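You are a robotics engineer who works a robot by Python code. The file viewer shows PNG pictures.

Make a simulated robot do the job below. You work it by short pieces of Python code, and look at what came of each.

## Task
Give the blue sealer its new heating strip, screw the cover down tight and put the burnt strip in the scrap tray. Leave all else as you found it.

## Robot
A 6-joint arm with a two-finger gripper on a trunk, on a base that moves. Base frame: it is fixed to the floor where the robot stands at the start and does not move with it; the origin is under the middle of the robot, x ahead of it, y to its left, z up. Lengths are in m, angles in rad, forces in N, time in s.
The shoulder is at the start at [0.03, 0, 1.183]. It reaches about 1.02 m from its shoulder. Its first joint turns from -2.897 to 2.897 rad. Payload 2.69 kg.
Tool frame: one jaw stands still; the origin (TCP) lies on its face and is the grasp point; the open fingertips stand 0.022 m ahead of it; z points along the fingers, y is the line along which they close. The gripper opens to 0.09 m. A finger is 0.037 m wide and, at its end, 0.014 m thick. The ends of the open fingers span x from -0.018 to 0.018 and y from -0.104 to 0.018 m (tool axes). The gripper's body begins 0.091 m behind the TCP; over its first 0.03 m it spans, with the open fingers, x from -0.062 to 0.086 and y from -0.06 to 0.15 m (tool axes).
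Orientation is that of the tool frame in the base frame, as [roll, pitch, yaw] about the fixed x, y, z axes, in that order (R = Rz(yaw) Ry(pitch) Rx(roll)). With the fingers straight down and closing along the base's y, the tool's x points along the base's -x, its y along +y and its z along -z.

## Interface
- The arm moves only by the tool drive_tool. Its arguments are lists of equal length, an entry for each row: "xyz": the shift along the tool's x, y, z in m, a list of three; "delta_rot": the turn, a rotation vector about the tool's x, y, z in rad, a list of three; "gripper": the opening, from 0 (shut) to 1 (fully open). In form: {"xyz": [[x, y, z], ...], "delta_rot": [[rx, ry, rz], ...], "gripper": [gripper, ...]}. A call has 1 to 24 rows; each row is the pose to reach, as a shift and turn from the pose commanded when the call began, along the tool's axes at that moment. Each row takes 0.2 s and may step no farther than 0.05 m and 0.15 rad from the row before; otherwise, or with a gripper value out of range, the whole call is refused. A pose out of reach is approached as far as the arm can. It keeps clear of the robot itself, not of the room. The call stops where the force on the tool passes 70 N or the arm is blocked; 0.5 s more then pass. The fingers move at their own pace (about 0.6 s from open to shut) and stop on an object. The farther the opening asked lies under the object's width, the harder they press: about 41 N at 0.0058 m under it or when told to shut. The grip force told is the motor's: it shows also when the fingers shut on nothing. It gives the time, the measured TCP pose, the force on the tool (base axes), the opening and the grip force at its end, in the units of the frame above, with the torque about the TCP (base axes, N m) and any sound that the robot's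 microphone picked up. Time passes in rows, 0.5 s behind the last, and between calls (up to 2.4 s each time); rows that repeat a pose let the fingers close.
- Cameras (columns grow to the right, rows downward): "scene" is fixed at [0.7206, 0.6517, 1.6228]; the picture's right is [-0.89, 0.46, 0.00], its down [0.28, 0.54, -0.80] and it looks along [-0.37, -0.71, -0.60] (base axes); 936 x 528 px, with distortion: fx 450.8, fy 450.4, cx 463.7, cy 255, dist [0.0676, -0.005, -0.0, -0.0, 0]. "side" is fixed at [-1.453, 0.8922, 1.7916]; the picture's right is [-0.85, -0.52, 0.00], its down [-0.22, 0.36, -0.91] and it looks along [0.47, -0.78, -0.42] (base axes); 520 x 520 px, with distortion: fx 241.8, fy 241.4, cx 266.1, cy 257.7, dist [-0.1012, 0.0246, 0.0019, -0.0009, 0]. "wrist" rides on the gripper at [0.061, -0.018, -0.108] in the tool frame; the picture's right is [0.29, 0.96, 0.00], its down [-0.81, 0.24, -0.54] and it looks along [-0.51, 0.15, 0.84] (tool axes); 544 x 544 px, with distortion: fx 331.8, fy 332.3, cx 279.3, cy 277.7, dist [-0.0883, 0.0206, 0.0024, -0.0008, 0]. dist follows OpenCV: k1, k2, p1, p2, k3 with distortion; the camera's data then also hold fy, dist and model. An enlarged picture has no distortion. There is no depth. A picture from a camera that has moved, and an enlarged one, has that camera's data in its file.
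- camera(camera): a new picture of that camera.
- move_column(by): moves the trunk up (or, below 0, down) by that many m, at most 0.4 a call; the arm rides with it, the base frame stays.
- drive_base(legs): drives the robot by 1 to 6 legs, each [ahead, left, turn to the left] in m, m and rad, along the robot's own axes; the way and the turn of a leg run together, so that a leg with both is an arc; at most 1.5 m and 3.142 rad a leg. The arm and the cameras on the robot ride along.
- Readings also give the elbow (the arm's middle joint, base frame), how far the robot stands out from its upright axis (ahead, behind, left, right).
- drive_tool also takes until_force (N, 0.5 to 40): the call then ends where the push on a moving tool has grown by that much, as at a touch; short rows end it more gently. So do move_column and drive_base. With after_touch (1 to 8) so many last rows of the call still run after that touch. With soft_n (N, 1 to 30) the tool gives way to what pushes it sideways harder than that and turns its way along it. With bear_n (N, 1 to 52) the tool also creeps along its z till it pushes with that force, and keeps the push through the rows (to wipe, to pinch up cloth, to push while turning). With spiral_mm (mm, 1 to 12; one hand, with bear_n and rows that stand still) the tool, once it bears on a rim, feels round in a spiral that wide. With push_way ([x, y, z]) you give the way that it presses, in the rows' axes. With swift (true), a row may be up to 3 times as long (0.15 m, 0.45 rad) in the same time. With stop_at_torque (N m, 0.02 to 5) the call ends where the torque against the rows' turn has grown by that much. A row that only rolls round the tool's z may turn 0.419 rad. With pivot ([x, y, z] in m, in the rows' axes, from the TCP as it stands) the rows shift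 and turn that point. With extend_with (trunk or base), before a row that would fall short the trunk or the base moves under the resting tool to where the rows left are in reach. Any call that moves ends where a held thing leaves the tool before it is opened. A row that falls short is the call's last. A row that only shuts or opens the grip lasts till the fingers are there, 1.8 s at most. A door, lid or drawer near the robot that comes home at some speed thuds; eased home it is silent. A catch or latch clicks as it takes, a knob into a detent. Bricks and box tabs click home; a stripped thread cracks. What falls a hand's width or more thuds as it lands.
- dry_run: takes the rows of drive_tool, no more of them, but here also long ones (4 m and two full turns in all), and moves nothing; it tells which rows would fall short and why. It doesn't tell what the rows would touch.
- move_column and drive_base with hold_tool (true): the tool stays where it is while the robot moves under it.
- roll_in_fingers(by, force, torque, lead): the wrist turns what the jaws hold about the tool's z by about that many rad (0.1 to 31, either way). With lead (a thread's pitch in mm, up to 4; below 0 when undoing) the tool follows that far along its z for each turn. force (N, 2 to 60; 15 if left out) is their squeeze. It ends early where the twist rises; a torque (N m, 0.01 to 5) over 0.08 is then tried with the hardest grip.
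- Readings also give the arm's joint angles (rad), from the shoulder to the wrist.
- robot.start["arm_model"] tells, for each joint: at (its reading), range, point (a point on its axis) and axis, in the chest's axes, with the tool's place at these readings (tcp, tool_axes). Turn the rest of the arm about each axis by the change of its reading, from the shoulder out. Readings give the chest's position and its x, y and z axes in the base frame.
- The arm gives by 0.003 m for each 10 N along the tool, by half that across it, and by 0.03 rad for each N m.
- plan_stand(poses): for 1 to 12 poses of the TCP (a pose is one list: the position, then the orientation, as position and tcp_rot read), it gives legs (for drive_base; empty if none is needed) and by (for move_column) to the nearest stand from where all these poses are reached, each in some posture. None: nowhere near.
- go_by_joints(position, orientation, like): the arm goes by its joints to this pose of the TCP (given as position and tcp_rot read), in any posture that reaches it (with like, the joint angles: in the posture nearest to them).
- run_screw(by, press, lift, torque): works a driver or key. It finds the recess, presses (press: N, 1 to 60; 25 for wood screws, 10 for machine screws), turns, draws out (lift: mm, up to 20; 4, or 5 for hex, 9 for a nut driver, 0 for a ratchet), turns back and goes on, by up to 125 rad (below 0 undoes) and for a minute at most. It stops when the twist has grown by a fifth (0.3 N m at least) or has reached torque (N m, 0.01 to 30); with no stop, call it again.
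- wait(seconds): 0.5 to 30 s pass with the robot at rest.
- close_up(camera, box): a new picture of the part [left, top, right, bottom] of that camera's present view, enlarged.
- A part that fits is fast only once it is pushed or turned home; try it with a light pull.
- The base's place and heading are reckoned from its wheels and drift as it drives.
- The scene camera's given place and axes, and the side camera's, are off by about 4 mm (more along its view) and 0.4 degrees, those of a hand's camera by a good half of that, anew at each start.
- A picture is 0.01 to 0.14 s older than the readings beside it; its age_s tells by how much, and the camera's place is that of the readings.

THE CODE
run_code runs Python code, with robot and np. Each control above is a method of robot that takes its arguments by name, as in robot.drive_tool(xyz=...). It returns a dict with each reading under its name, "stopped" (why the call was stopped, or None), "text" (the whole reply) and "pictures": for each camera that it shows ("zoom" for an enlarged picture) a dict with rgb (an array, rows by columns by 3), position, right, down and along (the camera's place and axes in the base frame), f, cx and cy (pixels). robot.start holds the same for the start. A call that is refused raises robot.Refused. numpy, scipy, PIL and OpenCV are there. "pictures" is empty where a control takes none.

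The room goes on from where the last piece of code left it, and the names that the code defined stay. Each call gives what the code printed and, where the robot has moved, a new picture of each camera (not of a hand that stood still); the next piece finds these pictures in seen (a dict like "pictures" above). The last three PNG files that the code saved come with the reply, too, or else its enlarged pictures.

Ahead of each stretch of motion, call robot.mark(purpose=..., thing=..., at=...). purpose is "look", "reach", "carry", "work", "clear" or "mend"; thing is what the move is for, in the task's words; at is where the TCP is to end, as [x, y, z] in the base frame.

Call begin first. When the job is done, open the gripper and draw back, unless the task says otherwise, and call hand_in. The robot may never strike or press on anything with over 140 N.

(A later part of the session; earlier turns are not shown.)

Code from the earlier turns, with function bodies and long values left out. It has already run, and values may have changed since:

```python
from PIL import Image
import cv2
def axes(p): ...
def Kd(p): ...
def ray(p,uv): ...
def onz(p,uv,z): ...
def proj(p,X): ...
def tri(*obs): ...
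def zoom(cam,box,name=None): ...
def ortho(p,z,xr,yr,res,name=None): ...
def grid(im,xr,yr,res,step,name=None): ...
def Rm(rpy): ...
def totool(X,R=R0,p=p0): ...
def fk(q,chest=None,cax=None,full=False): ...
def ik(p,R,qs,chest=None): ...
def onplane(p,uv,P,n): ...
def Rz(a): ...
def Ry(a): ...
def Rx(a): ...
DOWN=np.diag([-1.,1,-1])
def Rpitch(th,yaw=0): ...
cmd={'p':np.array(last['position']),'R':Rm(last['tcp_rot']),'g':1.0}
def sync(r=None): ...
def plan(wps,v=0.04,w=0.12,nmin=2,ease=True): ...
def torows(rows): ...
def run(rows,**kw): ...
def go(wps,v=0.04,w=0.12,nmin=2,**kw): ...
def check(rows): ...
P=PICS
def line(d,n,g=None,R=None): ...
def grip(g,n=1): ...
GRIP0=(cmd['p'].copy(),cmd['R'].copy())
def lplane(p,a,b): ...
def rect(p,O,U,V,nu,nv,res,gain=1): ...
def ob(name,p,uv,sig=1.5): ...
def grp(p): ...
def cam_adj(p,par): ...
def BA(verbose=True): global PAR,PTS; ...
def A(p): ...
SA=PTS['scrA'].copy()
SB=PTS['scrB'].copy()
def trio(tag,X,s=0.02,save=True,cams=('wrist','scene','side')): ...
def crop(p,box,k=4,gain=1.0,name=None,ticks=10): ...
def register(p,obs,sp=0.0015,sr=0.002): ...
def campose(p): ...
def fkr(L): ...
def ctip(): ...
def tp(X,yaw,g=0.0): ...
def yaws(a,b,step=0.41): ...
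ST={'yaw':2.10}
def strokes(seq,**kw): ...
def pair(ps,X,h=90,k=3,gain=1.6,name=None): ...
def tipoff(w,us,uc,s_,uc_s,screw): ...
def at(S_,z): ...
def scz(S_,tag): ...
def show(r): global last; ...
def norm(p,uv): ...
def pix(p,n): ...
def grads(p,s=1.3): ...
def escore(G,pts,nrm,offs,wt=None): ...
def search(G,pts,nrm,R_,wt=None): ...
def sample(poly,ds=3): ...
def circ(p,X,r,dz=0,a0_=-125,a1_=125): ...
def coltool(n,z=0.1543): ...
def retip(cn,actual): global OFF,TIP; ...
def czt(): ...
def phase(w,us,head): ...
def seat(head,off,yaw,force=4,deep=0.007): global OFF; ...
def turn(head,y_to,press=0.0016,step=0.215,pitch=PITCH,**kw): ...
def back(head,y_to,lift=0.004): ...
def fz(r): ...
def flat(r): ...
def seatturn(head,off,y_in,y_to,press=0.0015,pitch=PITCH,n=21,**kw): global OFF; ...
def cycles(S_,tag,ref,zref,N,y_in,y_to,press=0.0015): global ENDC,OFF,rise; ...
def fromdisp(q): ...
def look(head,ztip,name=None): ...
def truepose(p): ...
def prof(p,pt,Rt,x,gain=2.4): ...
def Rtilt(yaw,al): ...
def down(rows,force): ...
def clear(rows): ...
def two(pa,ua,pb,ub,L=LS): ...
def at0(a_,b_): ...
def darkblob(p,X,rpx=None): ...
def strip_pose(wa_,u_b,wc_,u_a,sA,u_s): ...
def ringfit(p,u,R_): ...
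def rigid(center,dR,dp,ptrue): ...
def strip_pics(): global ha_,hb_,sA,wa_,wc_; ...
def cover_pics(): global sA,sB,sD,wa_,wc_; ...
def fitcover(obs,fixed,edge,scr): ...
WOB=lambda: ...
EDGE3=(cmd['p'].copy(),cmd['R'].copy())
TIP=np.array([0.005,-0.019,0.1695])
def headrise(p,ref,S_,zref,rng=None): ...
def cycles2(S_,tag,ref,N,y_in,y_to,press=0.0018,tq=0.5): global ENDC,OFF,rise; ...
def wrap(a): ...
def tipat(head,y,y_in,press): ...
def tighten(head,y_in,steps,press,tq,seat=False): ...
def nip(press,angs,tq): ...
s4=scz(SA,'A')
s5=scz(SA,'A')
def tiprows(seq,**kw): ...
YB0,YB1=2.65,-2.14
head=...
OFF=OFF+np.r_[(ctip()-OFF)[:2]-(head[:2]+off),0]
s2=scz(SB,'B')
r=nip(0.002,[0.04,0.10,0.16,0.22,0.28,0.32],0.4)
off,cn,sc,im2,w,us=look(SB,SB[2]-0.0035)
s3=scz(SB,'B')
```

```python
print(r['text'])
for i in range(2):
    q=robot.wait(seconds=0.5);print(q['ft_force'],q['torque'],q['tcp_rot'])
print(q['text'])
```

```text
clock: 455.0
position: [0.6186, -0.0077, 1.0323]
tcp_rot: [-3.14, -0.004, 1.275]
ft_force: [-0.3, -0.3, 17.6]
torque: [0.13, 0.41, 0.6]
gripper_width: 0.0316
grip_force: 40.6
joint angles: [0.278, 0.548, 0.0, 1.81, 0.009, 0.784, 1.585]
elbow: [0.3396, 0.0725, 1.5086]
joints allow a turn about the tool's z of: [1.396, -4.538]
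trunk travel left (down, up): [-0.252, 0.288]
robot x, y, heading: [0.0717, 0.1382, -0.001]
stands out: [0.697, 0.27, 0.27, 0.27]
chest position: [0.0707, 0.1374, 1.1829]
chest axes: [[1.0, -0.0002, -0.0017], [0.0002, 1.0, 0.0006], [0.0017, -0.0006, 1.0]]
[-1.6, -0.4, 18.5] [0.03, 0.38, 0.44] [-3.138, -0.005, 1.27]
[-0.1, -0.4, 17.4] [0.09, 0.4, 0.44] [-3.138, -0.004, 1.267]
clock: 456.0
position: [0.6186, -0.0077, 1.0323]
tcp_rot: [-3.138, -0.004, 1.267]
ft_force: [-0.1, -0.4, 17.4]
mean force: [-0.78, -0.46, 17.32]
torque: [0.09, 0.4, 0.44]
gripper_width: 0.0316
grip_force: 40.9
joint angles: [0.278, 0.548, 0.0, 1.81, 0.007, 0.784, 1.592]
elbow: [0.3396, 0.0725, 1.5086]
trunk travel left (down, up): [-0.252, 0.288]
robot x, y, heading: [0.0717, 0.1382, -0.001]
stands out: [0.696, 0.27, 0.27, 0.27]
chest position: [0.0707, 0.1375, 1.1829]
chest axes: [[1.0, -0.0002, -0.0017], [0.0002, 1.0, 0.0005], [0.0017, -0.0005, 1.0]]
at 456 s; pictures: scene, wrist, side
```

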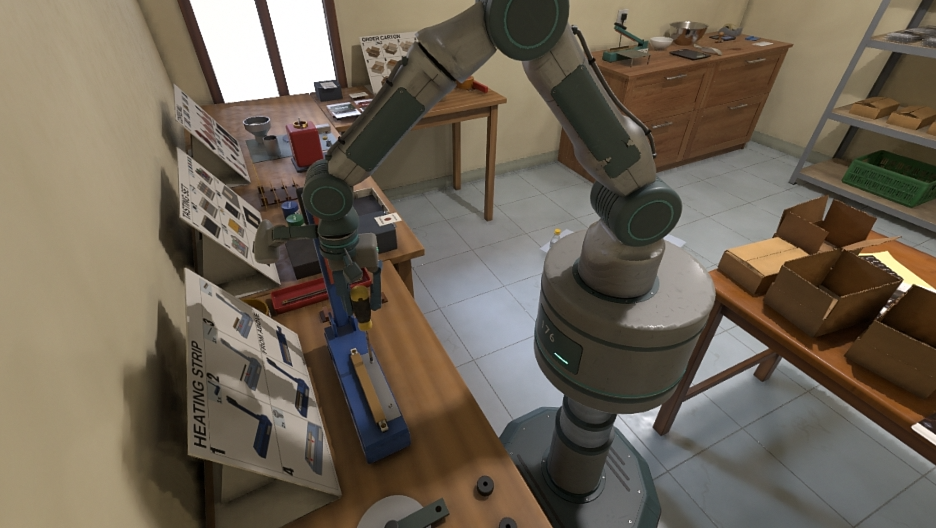

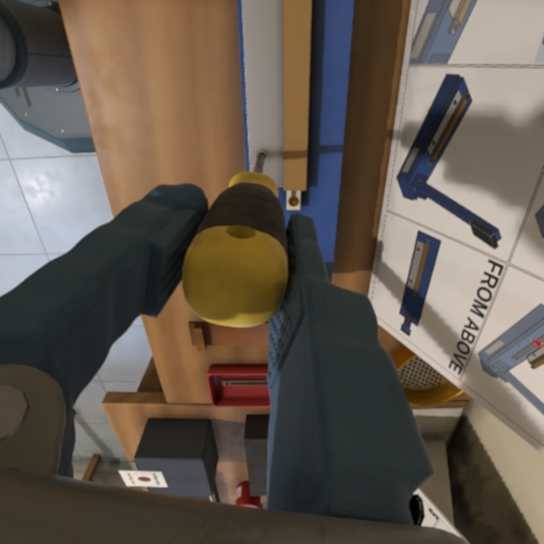

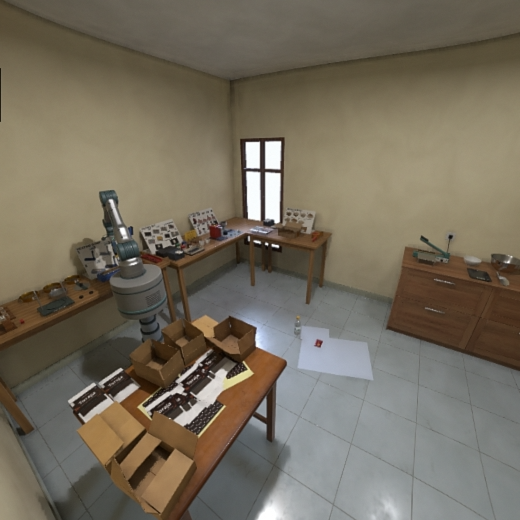

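```python
head=SA+[0,0,-0.0001];YA2=-0.24
t0=ctip();R0=Rz(0.07)@cmd['R'];y0=ST['yaw']+0.07
a=at(t0,SB[2]+0.012+OFF[2]);OFF=np.array([-0.0008,0.0008,OFF[2]]);b=head+OFF+[0,0,0.005]
seq=[(t0+[0,0,0.004],R0),(t0+[0,0,0.011],R0),(a,R0)]
for y in yaws(y0,YA2,0.24):
    u=(y-y0)/(YA2-y0);s=u*u*(3-2*u)
    seq.append((a+(b-a)*s+[0,0,0.010*np.sin(np.pi*u)],Rz(y)@DOWN))
robot.mark(purpose="reach",thing="front cover screw, with the screwdriver",at=[float(x) for x in seq[-1][0]-seq[-1][1]@TIP])
r=tiprows(seq,swift=True)
print(ST,czt())
off,cn,sc,im1,w,us=look(head,czt());print('hover off',off*1e3,sc,coltool(cn)[:2]*1e3);print('phase',phase(w,us,head))
sB=scz(SB,'B');sA=scz(SA,'A')
Image.fromarray(im1).save('s1.png');pair([P['B_pre'],sB],SB+[0,0,0.004],k=2,name='s2');pair([P['A_tight'],sA],SA+[0,0,0.004],k=2,name='s3')
```

```text
t 458.6 pos [0.6107, 0.1382, 1.0399] rot [3.135, 0.002, 2.898] F [0.4, -0.4, -1.4] T [0.04, -0.01, 0.01] w 0.0316 g 40.9
{'yaw': np.float64(-0.2400000000000002)} 0.8703275227999117
hover off [0.1765 3.1621] (np.float64(0.57), np.float64(0.47)) [  2.7921 -14.2927]
phase (np.float64(0.2596474243281263), np.float64(1.4660765716752369))
at 459 s; pictures: scene, wrist, side, s1.png, s2.png, s3.png
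```

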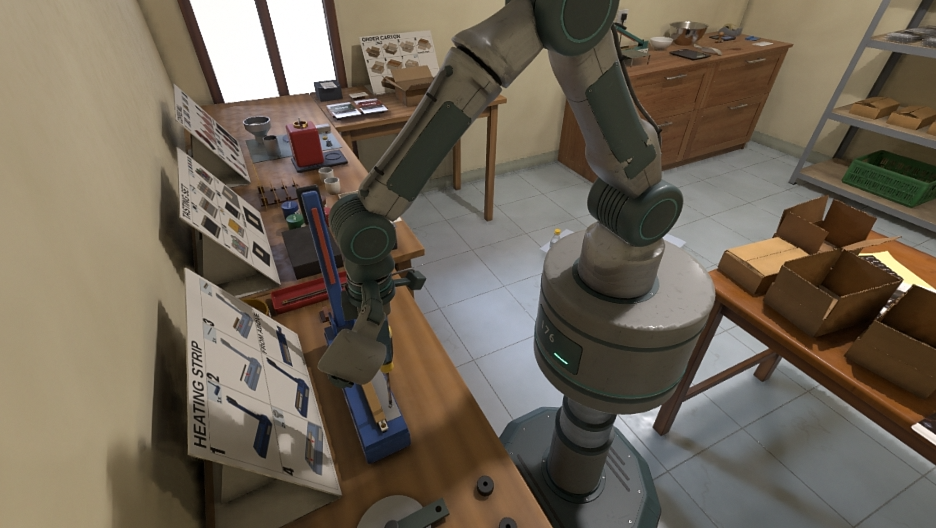

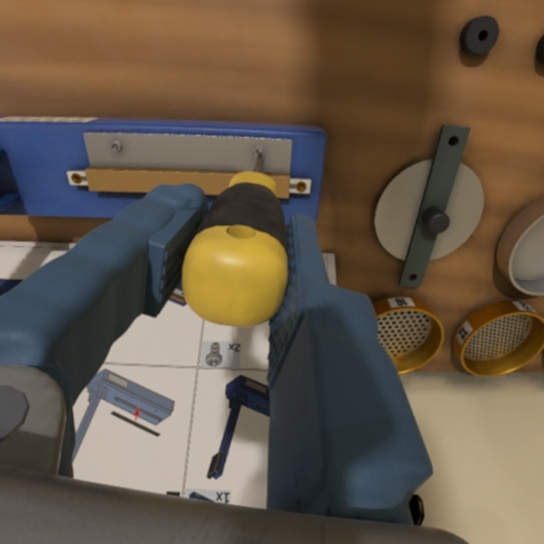

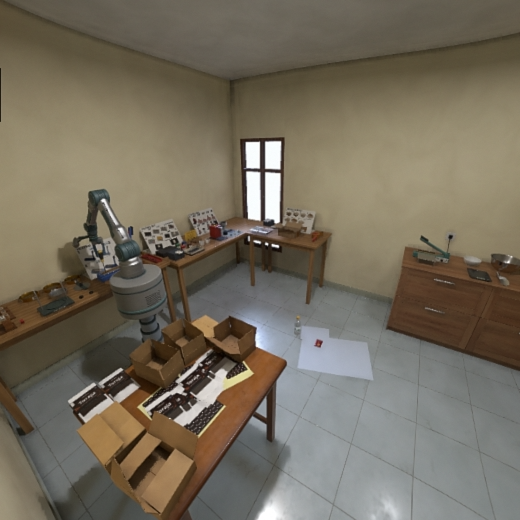

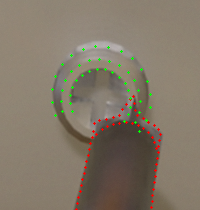

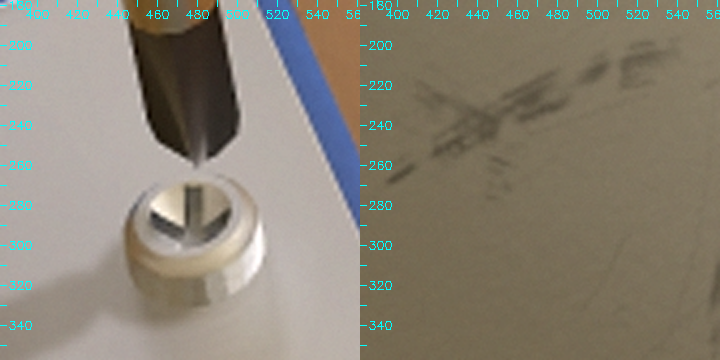

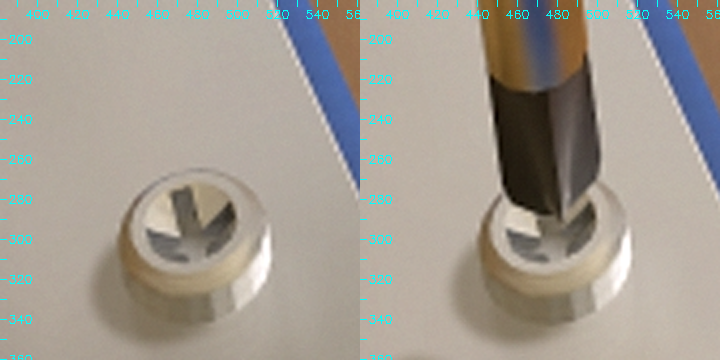

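```python
retip(cn,np.r_[head[:2]+off,0])
z=head[2]-0.0035
robot.mark(purpose="work",thing="front cover screw: even up the tightness",at=[float(x) for x in tp(at(head,z),-0.65)[0]])
seq=[(at(head,head[2]+0.003),YA2),(at(head,head[2]+0.0005),YA2),(at(head,z+0.001),YA2),(at(head,z-0.002),YA2-0.02),(at(head,z-0.005),YA2-0.05)]
seq+=[(at(head,z-0.006),YA2-d) for d in (0.10,0.16,0.21,0.25,0.28)]
r=strokes(seq,stop_at_torque=0.85)
print(r['text']);print('Fz',fz(r),flat(r),'meas yaw',wrap(r['tcp_rot'][2]+np.pi)-np.pi/2)
off,cn,sc,im2,w,us=look(SA,SA[2]-0.0035);print(off*1e3,sc,coltool(cn)[:2]*1e3)
s6=scz(SA,'A')
Image.fromarray(im2).save('s1.png');pair([s5,s6],SA+[0,0,0.004],k=2,name='s2')
```

```text
t 461.9 pos [0.6134, 0.1321, 1.0327] rot [3.14, -0.002, 2.64] F [-1.1, 0.6, 15.5] T [-0.12, 0.38, 0.5] w 0.0316 g 40.8
clock: 461.9
position: [0.6134, 0.1321, 1.0327]
tcp_rot: [3.14, -0.002, 2.64]
ft_force: [-1.1, 0.6, 15.5]
torque: [-0.12, 0.38, 0.5]
gripper_width: 0.0316
grip_force: 40.8
joint angles: [0.012, 0.503, 0.0, 1.892, 0.002, 0.745, 0.489]
elbow: [0.3294, 0.1355, 1.5201]
joints allow a turn about the tool's z of: [2.443, -3.491]
trunk travel left (down, up): [-0.252, 0.288]
robot x, y, heading: [0.0717, 0.1382, -0.001]
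stands out: [0.684, 0.27, 0.27, 0.27]
chest position: [0.0724, 0.1384, 1.1818]
chest axes: [[1.0, -0.0001, -0.0017], [0.0001, 1.0, 0.0], [0.0017, 0.0, 1.0]]
Fz 16.5 [-1.2667  0.4828] meas yaw -2.072388980384689
[0.1205 0.066 ] (np.float64(0.66), np.float64(0.49)) [  2.8478 -14.1967]
at 462 s; pictures: scene, wrist, side, s1.png, s2.png
```

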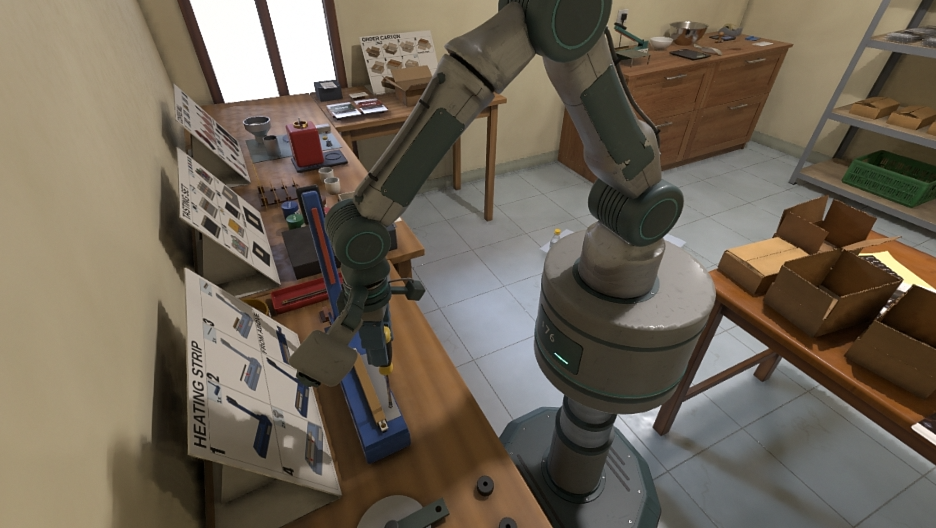

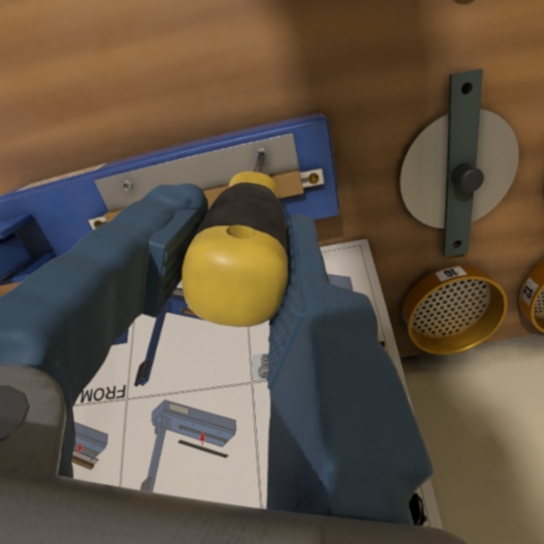

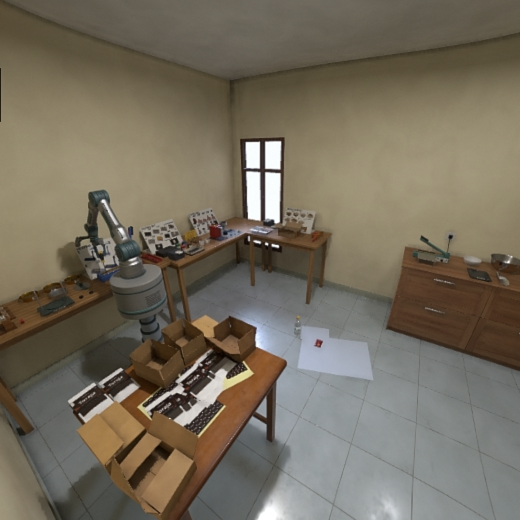

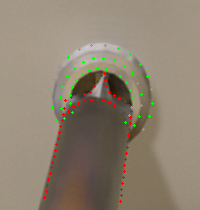

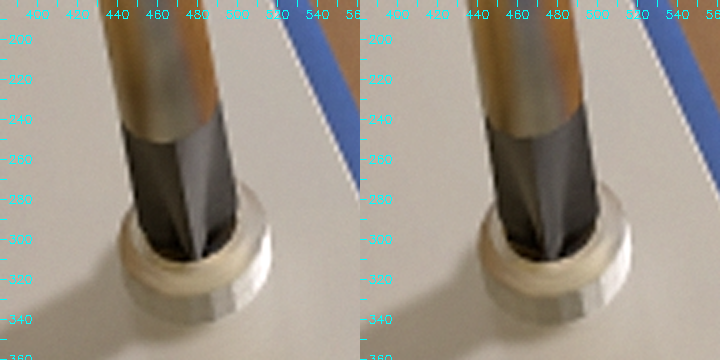

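```python
def big(ps,X,h=50,k=4):
    out=[]
    for p in ps:
        u=proj(A(p),X)[0];x,y=int(u[0]),int(u[1])
        c=p['rgb'][y-h-15:y+h,x-h:x+h].astype(float);g=c[60:].mean(2);lo,hi=np.percentile(g,8),np.percentile(g,99.5)
        out.append(cv2.resize(np.clip((c-lo)/(hi-lo)*200+40,0,255).astype(np.uint8),None,fx=k,fy=k,interpolation=cv2.INTER_CUBIC))
    return np.hstack(out)
Image.fromarray(big([s4,s5,P['A_tight'],sA,s6],SA,k=3)).save('s1.png')
Image.fromarray(big([P['B_pre'],s2,s3],SB,k=4)).save('s2.png')
```

```text
at 462 s; pictures: s1.png, s2.png
```

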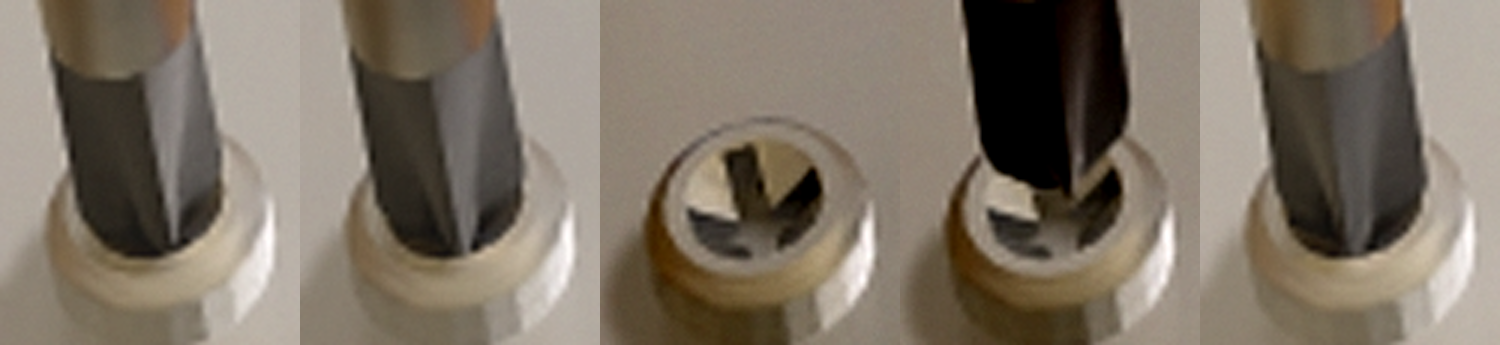

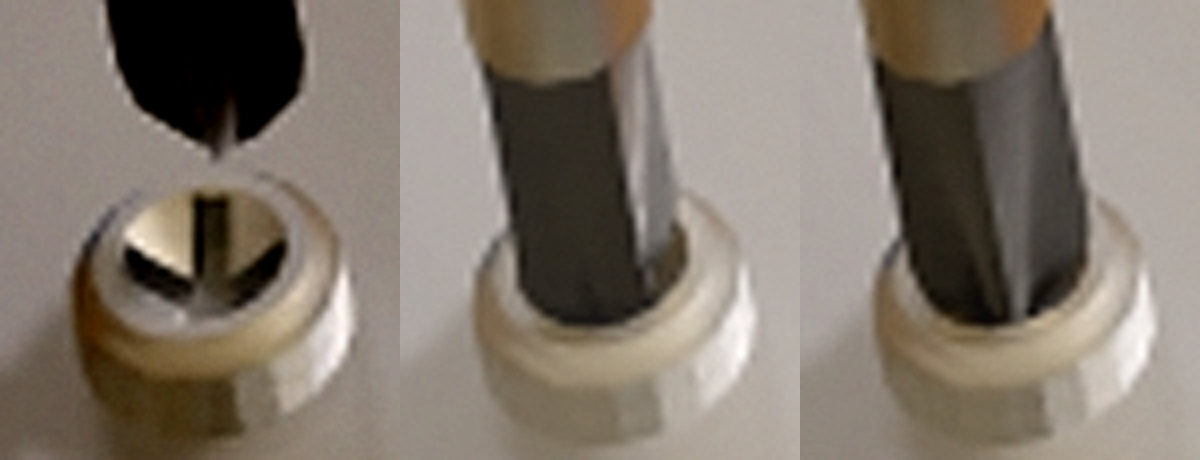

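```python
y0=ST['yaw'];h2=head+[-0.0005,0.0002,0]
seq=[(at(h2,z-0.0075),y0),(at(h2,z-0.0085),y0-0.02)]+[(at(h2,z-0.0085),y0-d) for d in (0.07,0.12,0.17,0.21)]
r=strokes(seq,stop_at_torque=0.5)
print(r['text']);print('Fz',fz(r),flat(r),'meas yaw',wrap(r['tcp_rot'][2]+np.pi)-np.pi/2)
off,cn,sc,im2,w,us=look(SA,SA[2]-0.0035);print(off*1e3,sc,coltool(cn)[:2]*1e3)
s7=scz(SA,'A')
Image.fromarray(im2).save('s1.png');Image.fromarray(big([s5,s6,s7],SA,k=3)).save('s2.png')
```

```text
t 463.8 pos [0.619, 0.1308, 1.0326] rot [-3.134, -0.001, 2.435] F [-1.3, 0.0, 20.1] T [-0.19, 0.34, 0.72] w 0.0316 g 40.9
clock: 463.8
position: [0.619, 0.1308, 1.0326]
tcp_rot: [-3.134, -0.001, 2.435]
ft_force: [-1.3, 0.0, 20.1]
torque: [-0.19, 0.34, 0.72]
gripper_width: 0.0316
grip_force: 40.9
joint angles: [0.012, 0.511, 0.0, 1.878, -0.007, 0.757, 0.7]
elbow: [0.3341, 0.1365, 1.5179]
joints allow a turn about the tool's z of: [2.269, -3.665]
trunk travel left (down, up): [-0.252, 0.288]
robot x, y, heading: [0.0718, 0.1382, -0.001]
stands out: [0.706, 0.27, 0.27, 0.27]
chest position: [0.0725, 0.1386, 1.1818]
chest axes: [[1.0, -0.0002, -0.0018], [0.0002, 1.0, -0.0001], [0.0018, 0.0001, 1.0]]
Fz 21.1 [-0.3657  0.2774] meas yaw -2.277388980384689
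[0.1626 0.1118] (np.float64(0.67), np.float64(0.53)) [  2.9218 -14.1888]
at 464 s; pictures: scene, wrist, side, s1.png, s2.png
```

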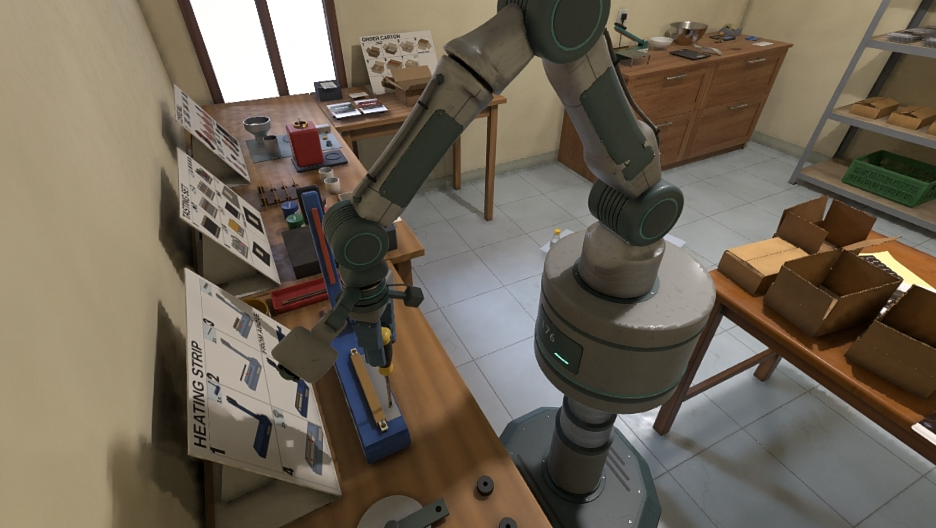

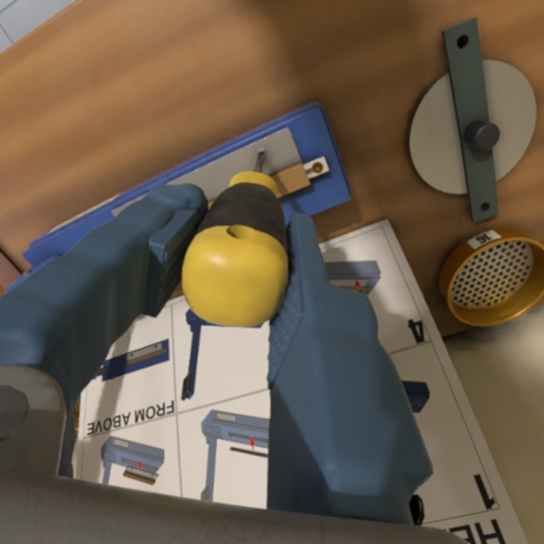

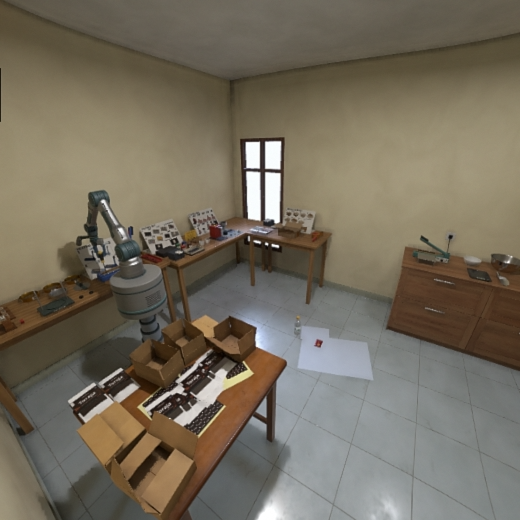

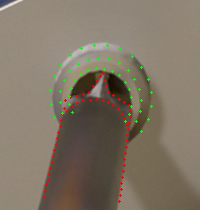

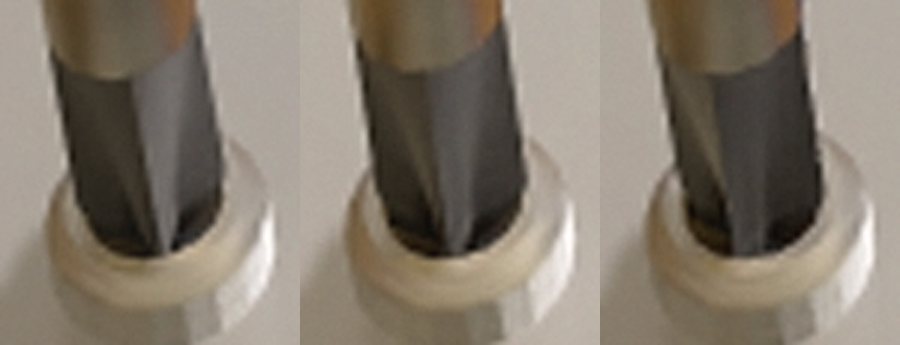

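```python
c0=cmd['p'].copy();R0=Rz(0.07)@cmd['R'];keep=dict(cmd)
pre=[]
for dz in (0.005,0.012,0.022):
    pre.append((ctip()+[0,0,dz]-R0@TIP,R0,0.0))
cmd['p'],cmd['R']=pre[-1][0],R0
rest=plan([(pre[-1][0]+[-0.003,0.003,0.03],R0,0),([0.545,0.20,1.10],Rz(-0.35)@DOWN,0),([0.47,0.33,1.10],Rz(-0.05)@Rpitch(87),0),([0.38,0.56,1.07],Rpitch(65),0),([0.37,0.70,0.98],Rpitch(33),0),([0.425,0.72,0.865],Rpitch(5,0.02),0),([0.4445,0.721,0.832],Rpitch(4.2,0.02),0)],v=0.045,w=0.13)
cmd.update(keep)
rows=pre+rest;print(len(rows));check(rows)
for p,R,g in rows[::2]: print(p,p+R@TIP)
```

```text
25
0 [0.6157 0.1297 1.0291] [ 0.0233  0.5117  0.      1.8893 -0.      0.7407  0.6366] True 0.0
3 [0.6142 0.1312 1.0685] [ 0.0206  0.4476  0.      1.8674 -0.      0.8266  0.6394] True 0.0
6 [0.536  0.2121 1.1   ] [-0.1615  0.252   0.      2.0727 -0.0027  0.8117  0.4808] True 0.0
9 [0.4702 0.3296 1.1   ] [-0.486   0.1787  0.      2.1779 -0.0395  0.7405  0.5654] True 0.0
12 [0.413  0.4512 1.0906] [-0.8866  0.2011  0.      2.204  -0.3468  0.6078  1.1841] True 0.0
15 [0.3784 0.5759 1.0655] [-1.2071  0.4056  0.      2.0483 -0.7974  0.6635  1.8422] True 0.0
18 [0.3705 0.685  1.0024] [-1.4136  0.773   0.      1.7875 -1.2551  0.9291  2.398 ] True 0.0
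21 [0.3929 0.7146 0.9199] [-1.4579  1.1395  0.      1.5815 -1.5573  1.2459  2.701 ] True 0.0
24 [0.4445 0.721  0.832 ] [-1.388   1.4753  0.      1.2828 -1.7321  1.4272  2.7621] True 0.0
[0.6157 0.1297 1.0291] [0.604  0.1188 0.8596]
[0.6157 0.1297 1.0461] [0.604  0.1188 0.8766]
[0.5962 0.1477 1.0893] [0.5858 0.1356 0.9198]
[0.536  0.2121 1.1   ] [0.5296 0.1977 0.9305]
[0.4901 0.2893 1.1   ] [0.4916 0.2735 0.9305]
[0.4506 0.3701 1.0988] [0.4676 0.3538 0.9302]
[0.413  0.4512 1.0906] [0.452  0.4349 0.9257]
[0.3843 0.5349 1.0757] [0.4463 0.5189 0.918 ]
[0.3749 0.6161 1.0492] [0.4714 0.6002 0.9099]
[0.3705 0.685  1.0024] [0.4996 0.6692 0.8925]
[0.3773 0.7088 0.95  ] [0.5303 0.694  0.8769]
[0.4124 0.7185 0.8873] [0.5792 0.7055 0.8559]
[0.4445 0.721  0.832 ] [0.6136 0.7086 0.817 ]
at 464 s; pictures: none, as the robot has not moved
```

```python
keep=dict(cmd)
cmd['p'],cmd['R']=pre[-1][0],R0
rest=plan([(pre[-1][0]+[-0.003,0.003,0.03],R0,0),([0.545,0.20,1.10],Rz(-0.35)@DOWN,0),([0.47,0.33,1.10],Rz(-0.05)@Rpitch(87),0),([0.38,0.56,1.07],Rpitch(65),0),([0.37,0.70,0.98],Rpitch(33),0),([0.425,0.72,0.865],Rpitch(5,0.02),0),([0.4435,0.721,0.837],Rpitch(4.2,0.02),0)],v=0.048,w=0.138)
cmd.update(keep);rows=pre+rest;print(len(rows))
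txt=robot.dry_run(**torows(rows))['text'];print(txt[:200])
if len(rows)<=24 and 'every row is in reach' in txt:
    robot.mark(purpose="carry",thing="screwdriver, back to its place",at=[0.4445,0.721,0.821])
    r=run(rows)
    sA=scz(SA,'A');sB=scz(SB,'B');P['A_fin']=sA;P['B_fin']=sB
    print('A',headrise(sA,P['A1scene'],SA,0.0),'B',headrise(sB,P['B_pre'],SB,0.00035))
    Image.fromarray(np.hstack([big([sA],SA,k=4),big([sB],SB,k=4)])).save('s1.png')
    zoom('scene',[315,320,435,470],'s2')
```

```text
24
every row is in reach
t 469.8 pos [0.445, 0.7218, 0.838] rot [3.106, 1.497, 3.127] F [-0.1, -0.4, -1.1] T [0.0, 0.06, -0.01] w 0.0316 g 41.4
  err mm [1.5 0.8 1. ] mrad [2.614  0.4995 0.9038]
A (np.float64(-0.00015000000000000302), 0.9690262337927396, -0.5) B (np.float64(-0.0001000000000000033), 0.9776185620165495, -0.5)
at 470 s; pictures: scene, wrist, side, s1.png, s2.png
```

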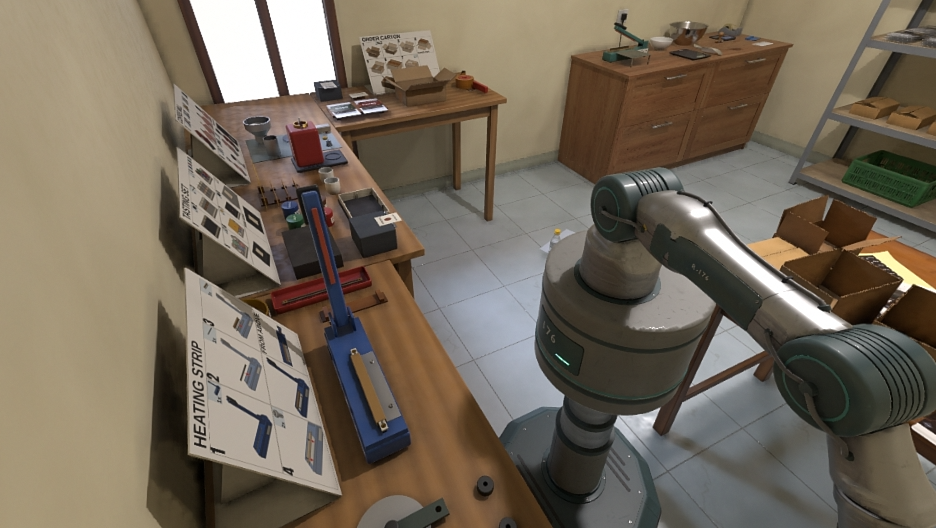

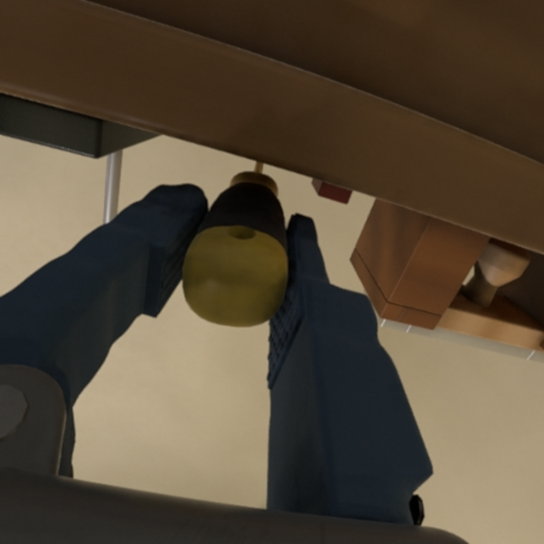

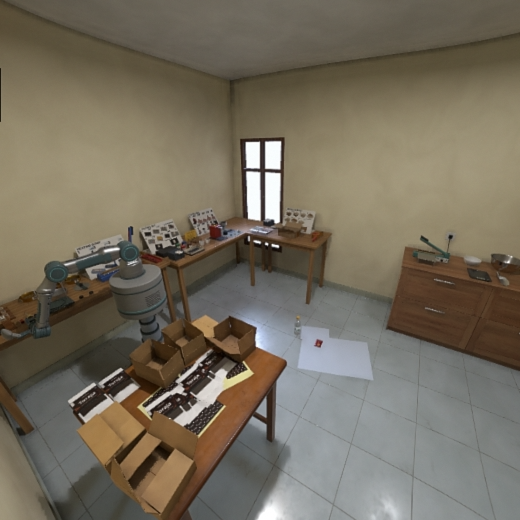

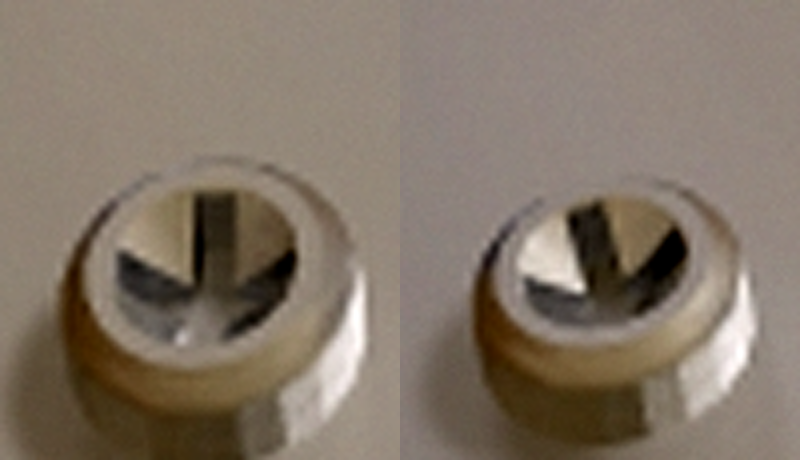

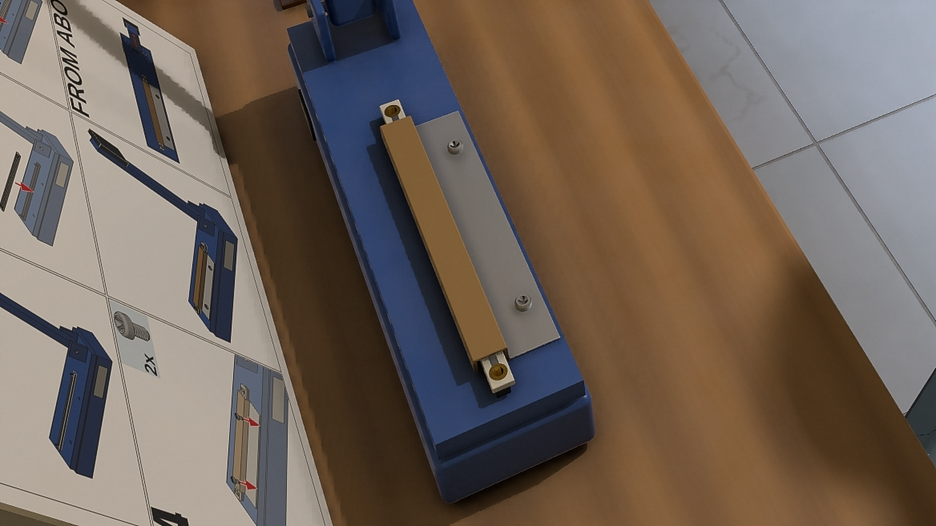

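```python
rows=[(np.array([0.4435,0.721,z]),Rpitch(4.2,0.02),0.0) for z in (0.832,0.827,0.824,0.822,0.8205,0.819,0.8178)]
r=down(rows,3.5)
print(r['text'])
zoom('side',[10,290,90,350],'s1')
```

```text
t 471.8 pos [0.4445, 0.7235, 0.8222] rot [3.119, 1.498, 3.139] F [-0.8, 0.6, 0.2] T [0.02, -0.03, 0.01] w 0.0316 g 40.7
  >> ["stopped in row 7: the force on the tool changed by as much as was asked; the commanded pose now lies on the row's line, as far along as the tool got"]
clock: 471.8
position: [0.4445, 0.7235, 0.8222]
tcp_rot: [3.119, 1.498, 3.139]
ft_force: [-0.8, 0.6, 0.2]
torque: [0.02, -0.03, 0.01]
gripper_width: 0.0316
grip_force: 40.7
joint angles: [-1.389, 1.501, 0.0, 1.25, -1.731, 1.429, 2.761]
elbow: [0.1728, 0.5385, 1.1726]
joints allow a turn about the tool's z of: [0.175, -5.76]
trunk travel left (down, up): [-0.252, 0.288]
robot x, y, heading: [0.0717, 0.1382, -0.001]
stands out: [0.398, 0.27, 0.746, 0.27]
chest position: [0.0725, 0.1428, 1.1835]
chest axes: [[1.0, -0.0002, -0.0012], [0.0002, 1.0, -0.0036], [0.0012, 0.0036, 1.0]]
stopped in row 7: the force on the tool changed by as much as was asked; the commanded pose now lies on the row's line, as far along as the tool got
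at 472 s; pictures: scene, wrist, side, s1.png
```

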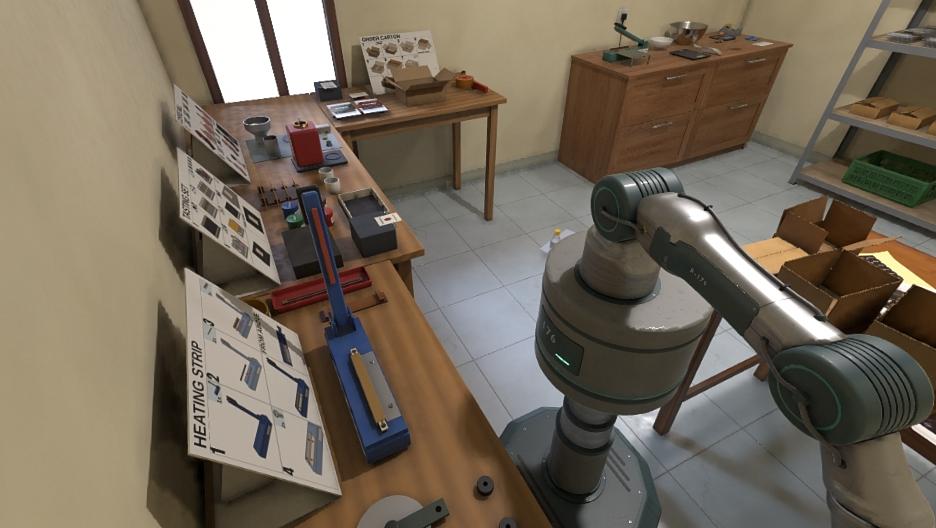

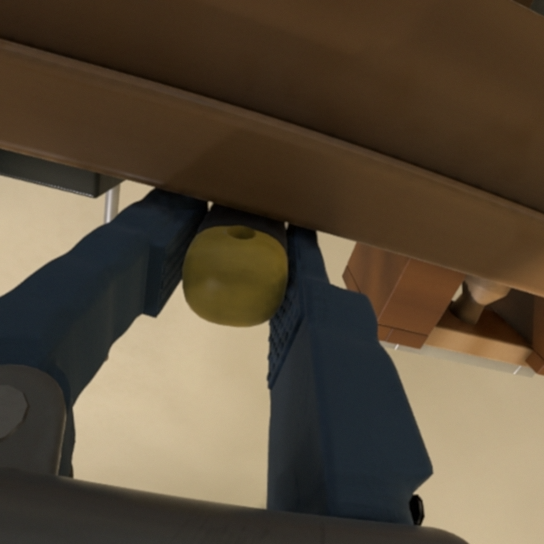

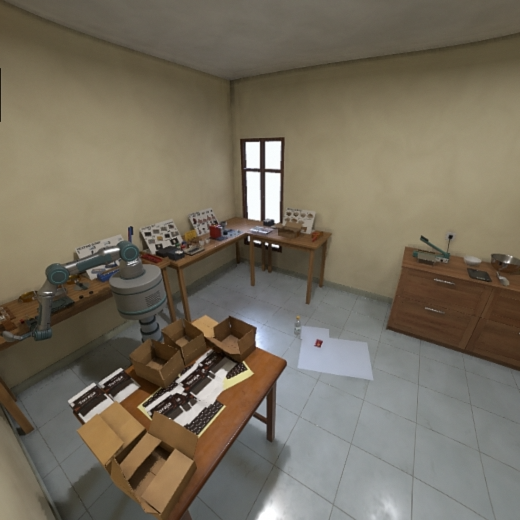

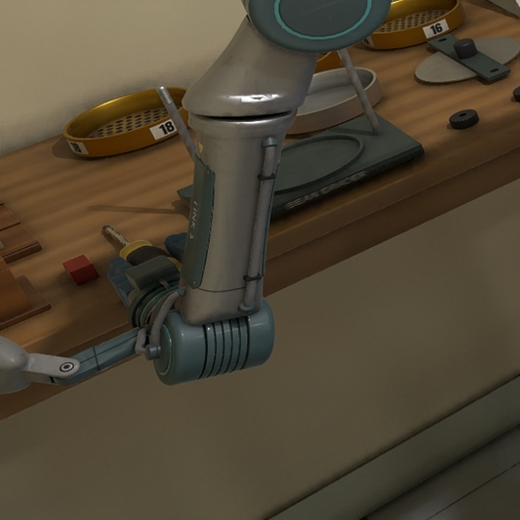

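```python
robot.mark(purpose="reach",thing="screwdriver handle, from above",at=[0.452,0.722,0.826])
keep=dict(cmd);c0=cmd['p'].copy();Rh=cmd['R']
pre=[(c0+[0,0.0003,0],Rh,0.40),(c0+[0,0.0012,0],Rh,0.46),(c0+[0,0.003,0.0005],Rh,0.52),(c0+[0,0.005,0.0015],Rh,0.54)]
cmd['p'],cmd['R'],cmd['g']=pre[-1]
rest=plan([([0.444,0.726,0.833],Rpitch(20,0.02),0.54),([0.446,0.726,0.836],Rpitch(40,0.02),0.54),([0.449,0.726,0.835],Rpitch(60,0.02),0.54),([0.453,0.726,0.831],Rpitch(80,0.02),0.54)],v=0.03,w=0.12)
cmd.update(keep);rows=pre+rest;print(len(rows))
txt=robot.dry_run(**torows(rows))['text'];print(txt[:200])
if 'every row is in reach' in txt:
    r=run(rows)
    zoom('side',[10,290,90,350],'s1')
```

```text
17
every row is in reach
t 476.2 pos [0.4541, 0.7265, 0.8302] rot [3.14, 0.185, -3.123] F [-0.3, 0.7, -0.8] T [-0.02, 0.0, -0.03] w 0.0496 g 0.1
  err mm [ 1.1  0.5 -0.8] mrad [  1.7687 -10.4349  -1.1226]
at 476 s; pictures: scene, wrist, side, s1.png
```

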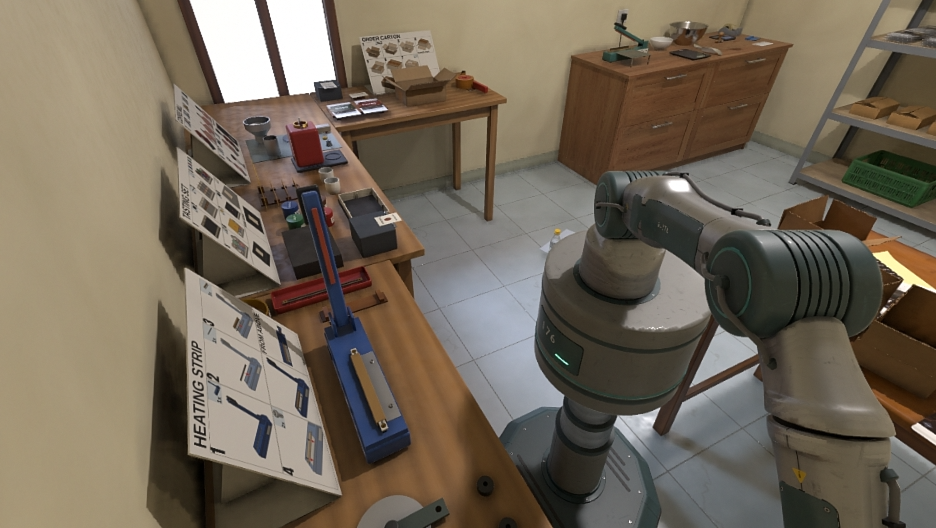

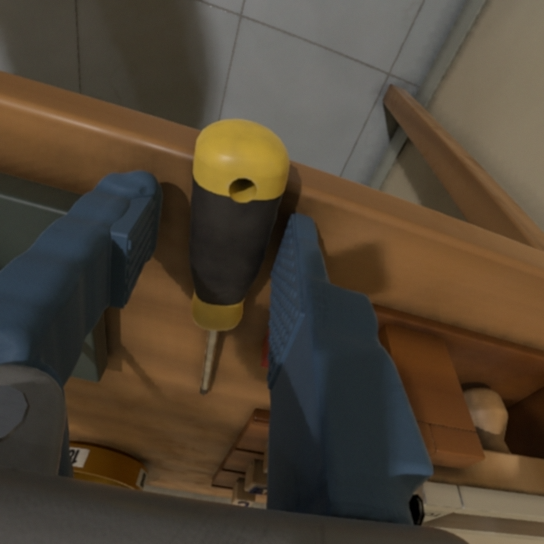

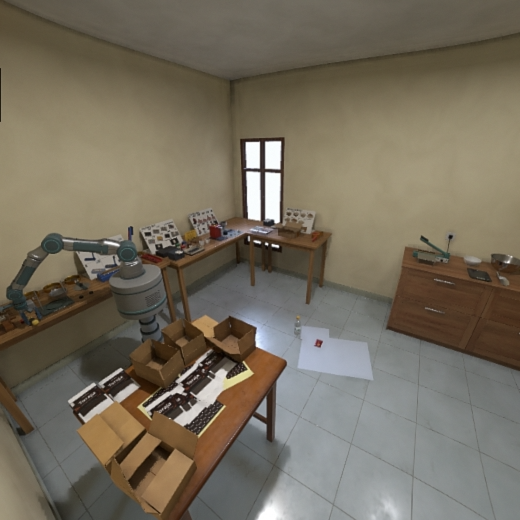

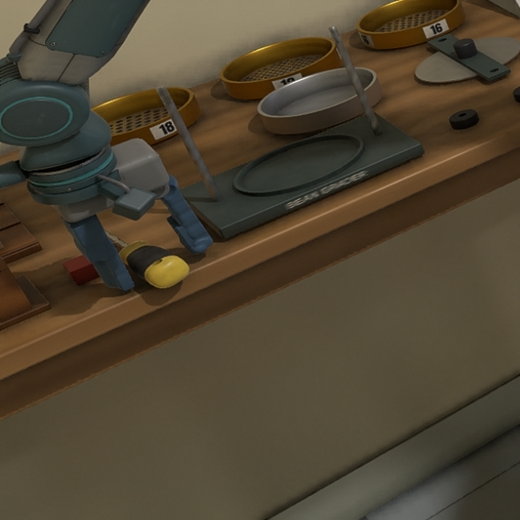

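```python
w=robot.camera(camera='wrist')['pictures']['wrist'];wa=A(w)
for nm,u,z in [('tip',(204,392),0.803),('collarL',(192,312),0.811),('collarR',(244,312),0.811),('L',(192,178),0.8165),('R',(287,182),0.8165),('L2',(190,225),0.8155),('R2',(274,230),0.8155),('butt',(241,119),0.812)]:
    print(nm,onz(wa,np.array(u,float),z))
print(cmd)
```

```text
tip [0.621 0.718 0.803]
collarL [0.5183 0.6977 0.811 ]
collarR [0.5079 0.7246 0.811 ]
L [0.4361 0.6881 0.8165]
R [0.4264 0.7219 0.8165]
L2 [0.4581 0.69   0.8155]
R2 [0.4489 0.7237 0.8155]
butt [0.4114 0.7003 0.812 ]
{'p': array([0.453, 0.726, 0.831]), 'R': array([[-0.9846, -0.02  ,  0.1736],
       [-0.0197,  0.9998,  0.0035],
       [-0.1736, -0.    , -0.9848]]), 'g': 0.54}
at 476 s; pictures: none, as the robot has not moved
```

```python
Rg=Rpitch(80,0.06);pg=np.array([0.452,0.7228,0.8268])
r=run([(np.array([0.4525,0.7245,0.8285]),Rpitch(80,0.04),0.50),(pg,Rg,0.44),(pg,Rg,0.30)])
if not r['stopped'] and 0.029<r['gripper_width']<0.035 and r['grip_force']>15:
    pe=np.array([0.587,0.7195,0.8268]);Re=Rpitch(80,0.055)
    robot.mark(purpose="carry",thing="screwdriver, back to its place",at=pe.tolist())
    r=go([(pg+[0.008,-0.001,0.028],Rg,0.30),((pg+pe)/2+[0,-0.002,0.042],Rg,0.30),(pe+[-0.004,0,0.028],Re,0.30),(pe+[0,0,0.008],Re,0.30)],v=0.025)
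    if not r['stopped']:
        r=down([(pe+[0,0,z],Re,0.30) for z in (0.004,0.0015,0,-0.001,-0.002)],3.0)
zoom('side',[10,290,90,350],'s1')
```

```text
t 478.2 pos [0.4523, 0.7247, 0.8262] rot [-3.139, 0.181, -3.083] F [-0.4, -0.1, -0.2] T [-0.02, -0.02, -0.02] w 0.0327 g 40.0
  err mm [ 0.3  1.9 -0.6] mrad [-2.1641 -6.6069 -1.8658]
t 480.7 pos [0.5884, 0.721, 0.8332] rot [-3.139, 0.181, -3.083] F [-0.2, 0.4, -1.2] T [-0.02, 0.01, -0.02] w 0.0327 g 39.6
  err mm [ 1.4  1.5 -1.6] mrad [-2.1806 -6.6015  3.1342]
t 482.3 pos [0.5874, 0.7205, 0.8258] rot [-3.139, 0.181, -3.083] F [0.1, 0.0, -0.8] T [-0.02, 0.06, 0.02] w 0.0327 g 39.9
  >> ["stopped in row 5: the force on the tool changed by as much as was asked; the commanded pose now lies on the row's line, as far along as the tool got"]
at 482 s; pictures: scene, wrist, side, s1.png
```

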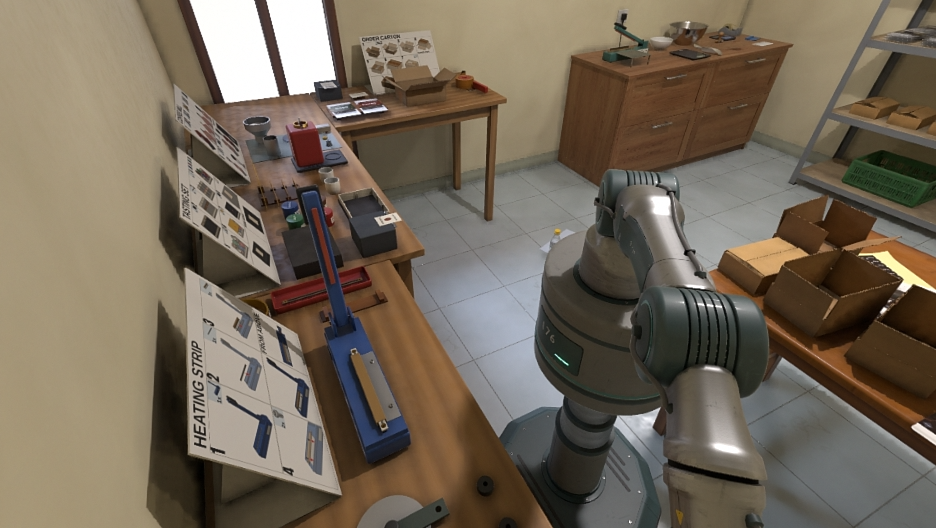

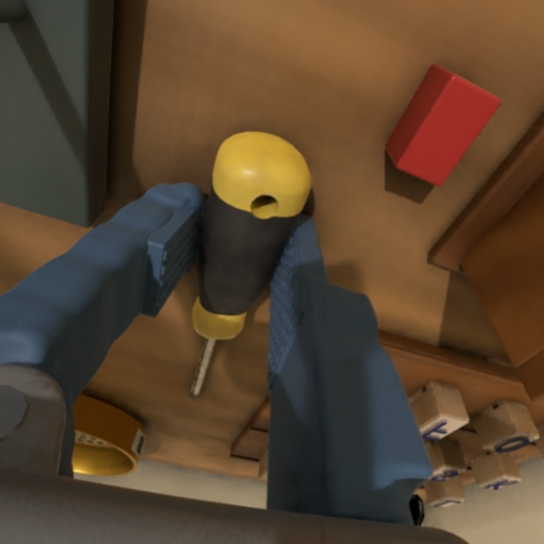

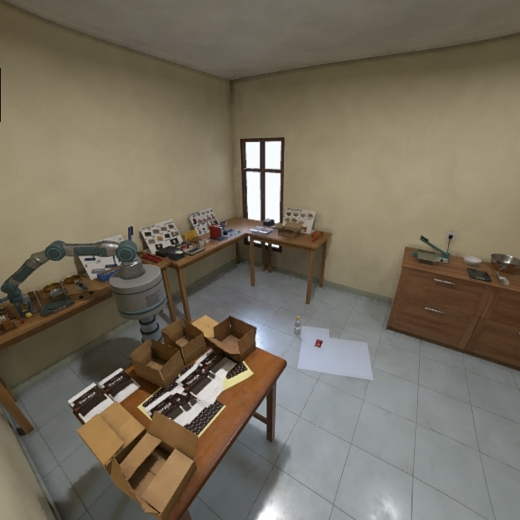

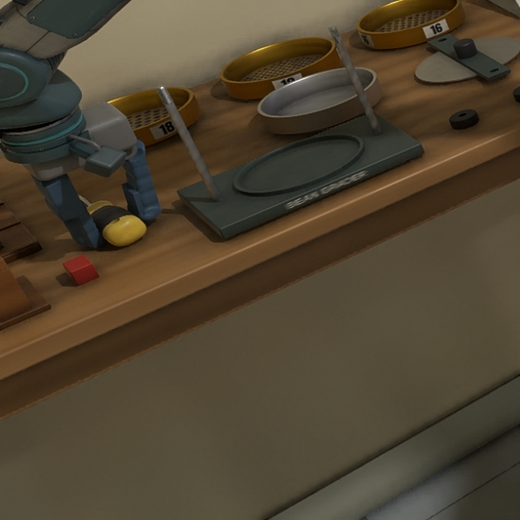

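```python
robot.mark(purpose="clear",thing="screwdriver",at=[0.495,0.735,1.0])
keep=dict(cmd);c0=cmd['p'].copy()
pre=[(c0+[0,0.0003,0],Re,0.40),(c0+[0,0.002,0.0005],Re,0.47),(c0+[0,0.0045,0.002],Re,0.5)]
cmd['p'],cmd['R'],cmd['g']=pre[-1]
rest=plan([([0.582,0.725,0.865],Re,0.5),([0.565,0.727,0.93],Re,0.5),([0.495,0.735,1.0],Re,0.55)],v=0.035)
cmd.update(keep)
r=run(pre+rest)
zoom('side',[10,290,90,350],'s1');zoom('scene',[255,250,400,335],'s2');zoom('scene',[335,340,410,440],'s3')
```

```text
t 485.6 pos [0.4924, 0.735, 1.0008] rot [3.14, 0.182, -3.082] F [-0.8, -0.4, 0.4] T [0.01, 0.02, 0.01] w 0.0493 g 0.1
  err mm [-2.6  0.   0.8] mrad [ 1.9924 -7.3651  4.875 ]
at 486 s; pictures: scene, wrist, side, s1.png, s2.png, s3.png
```

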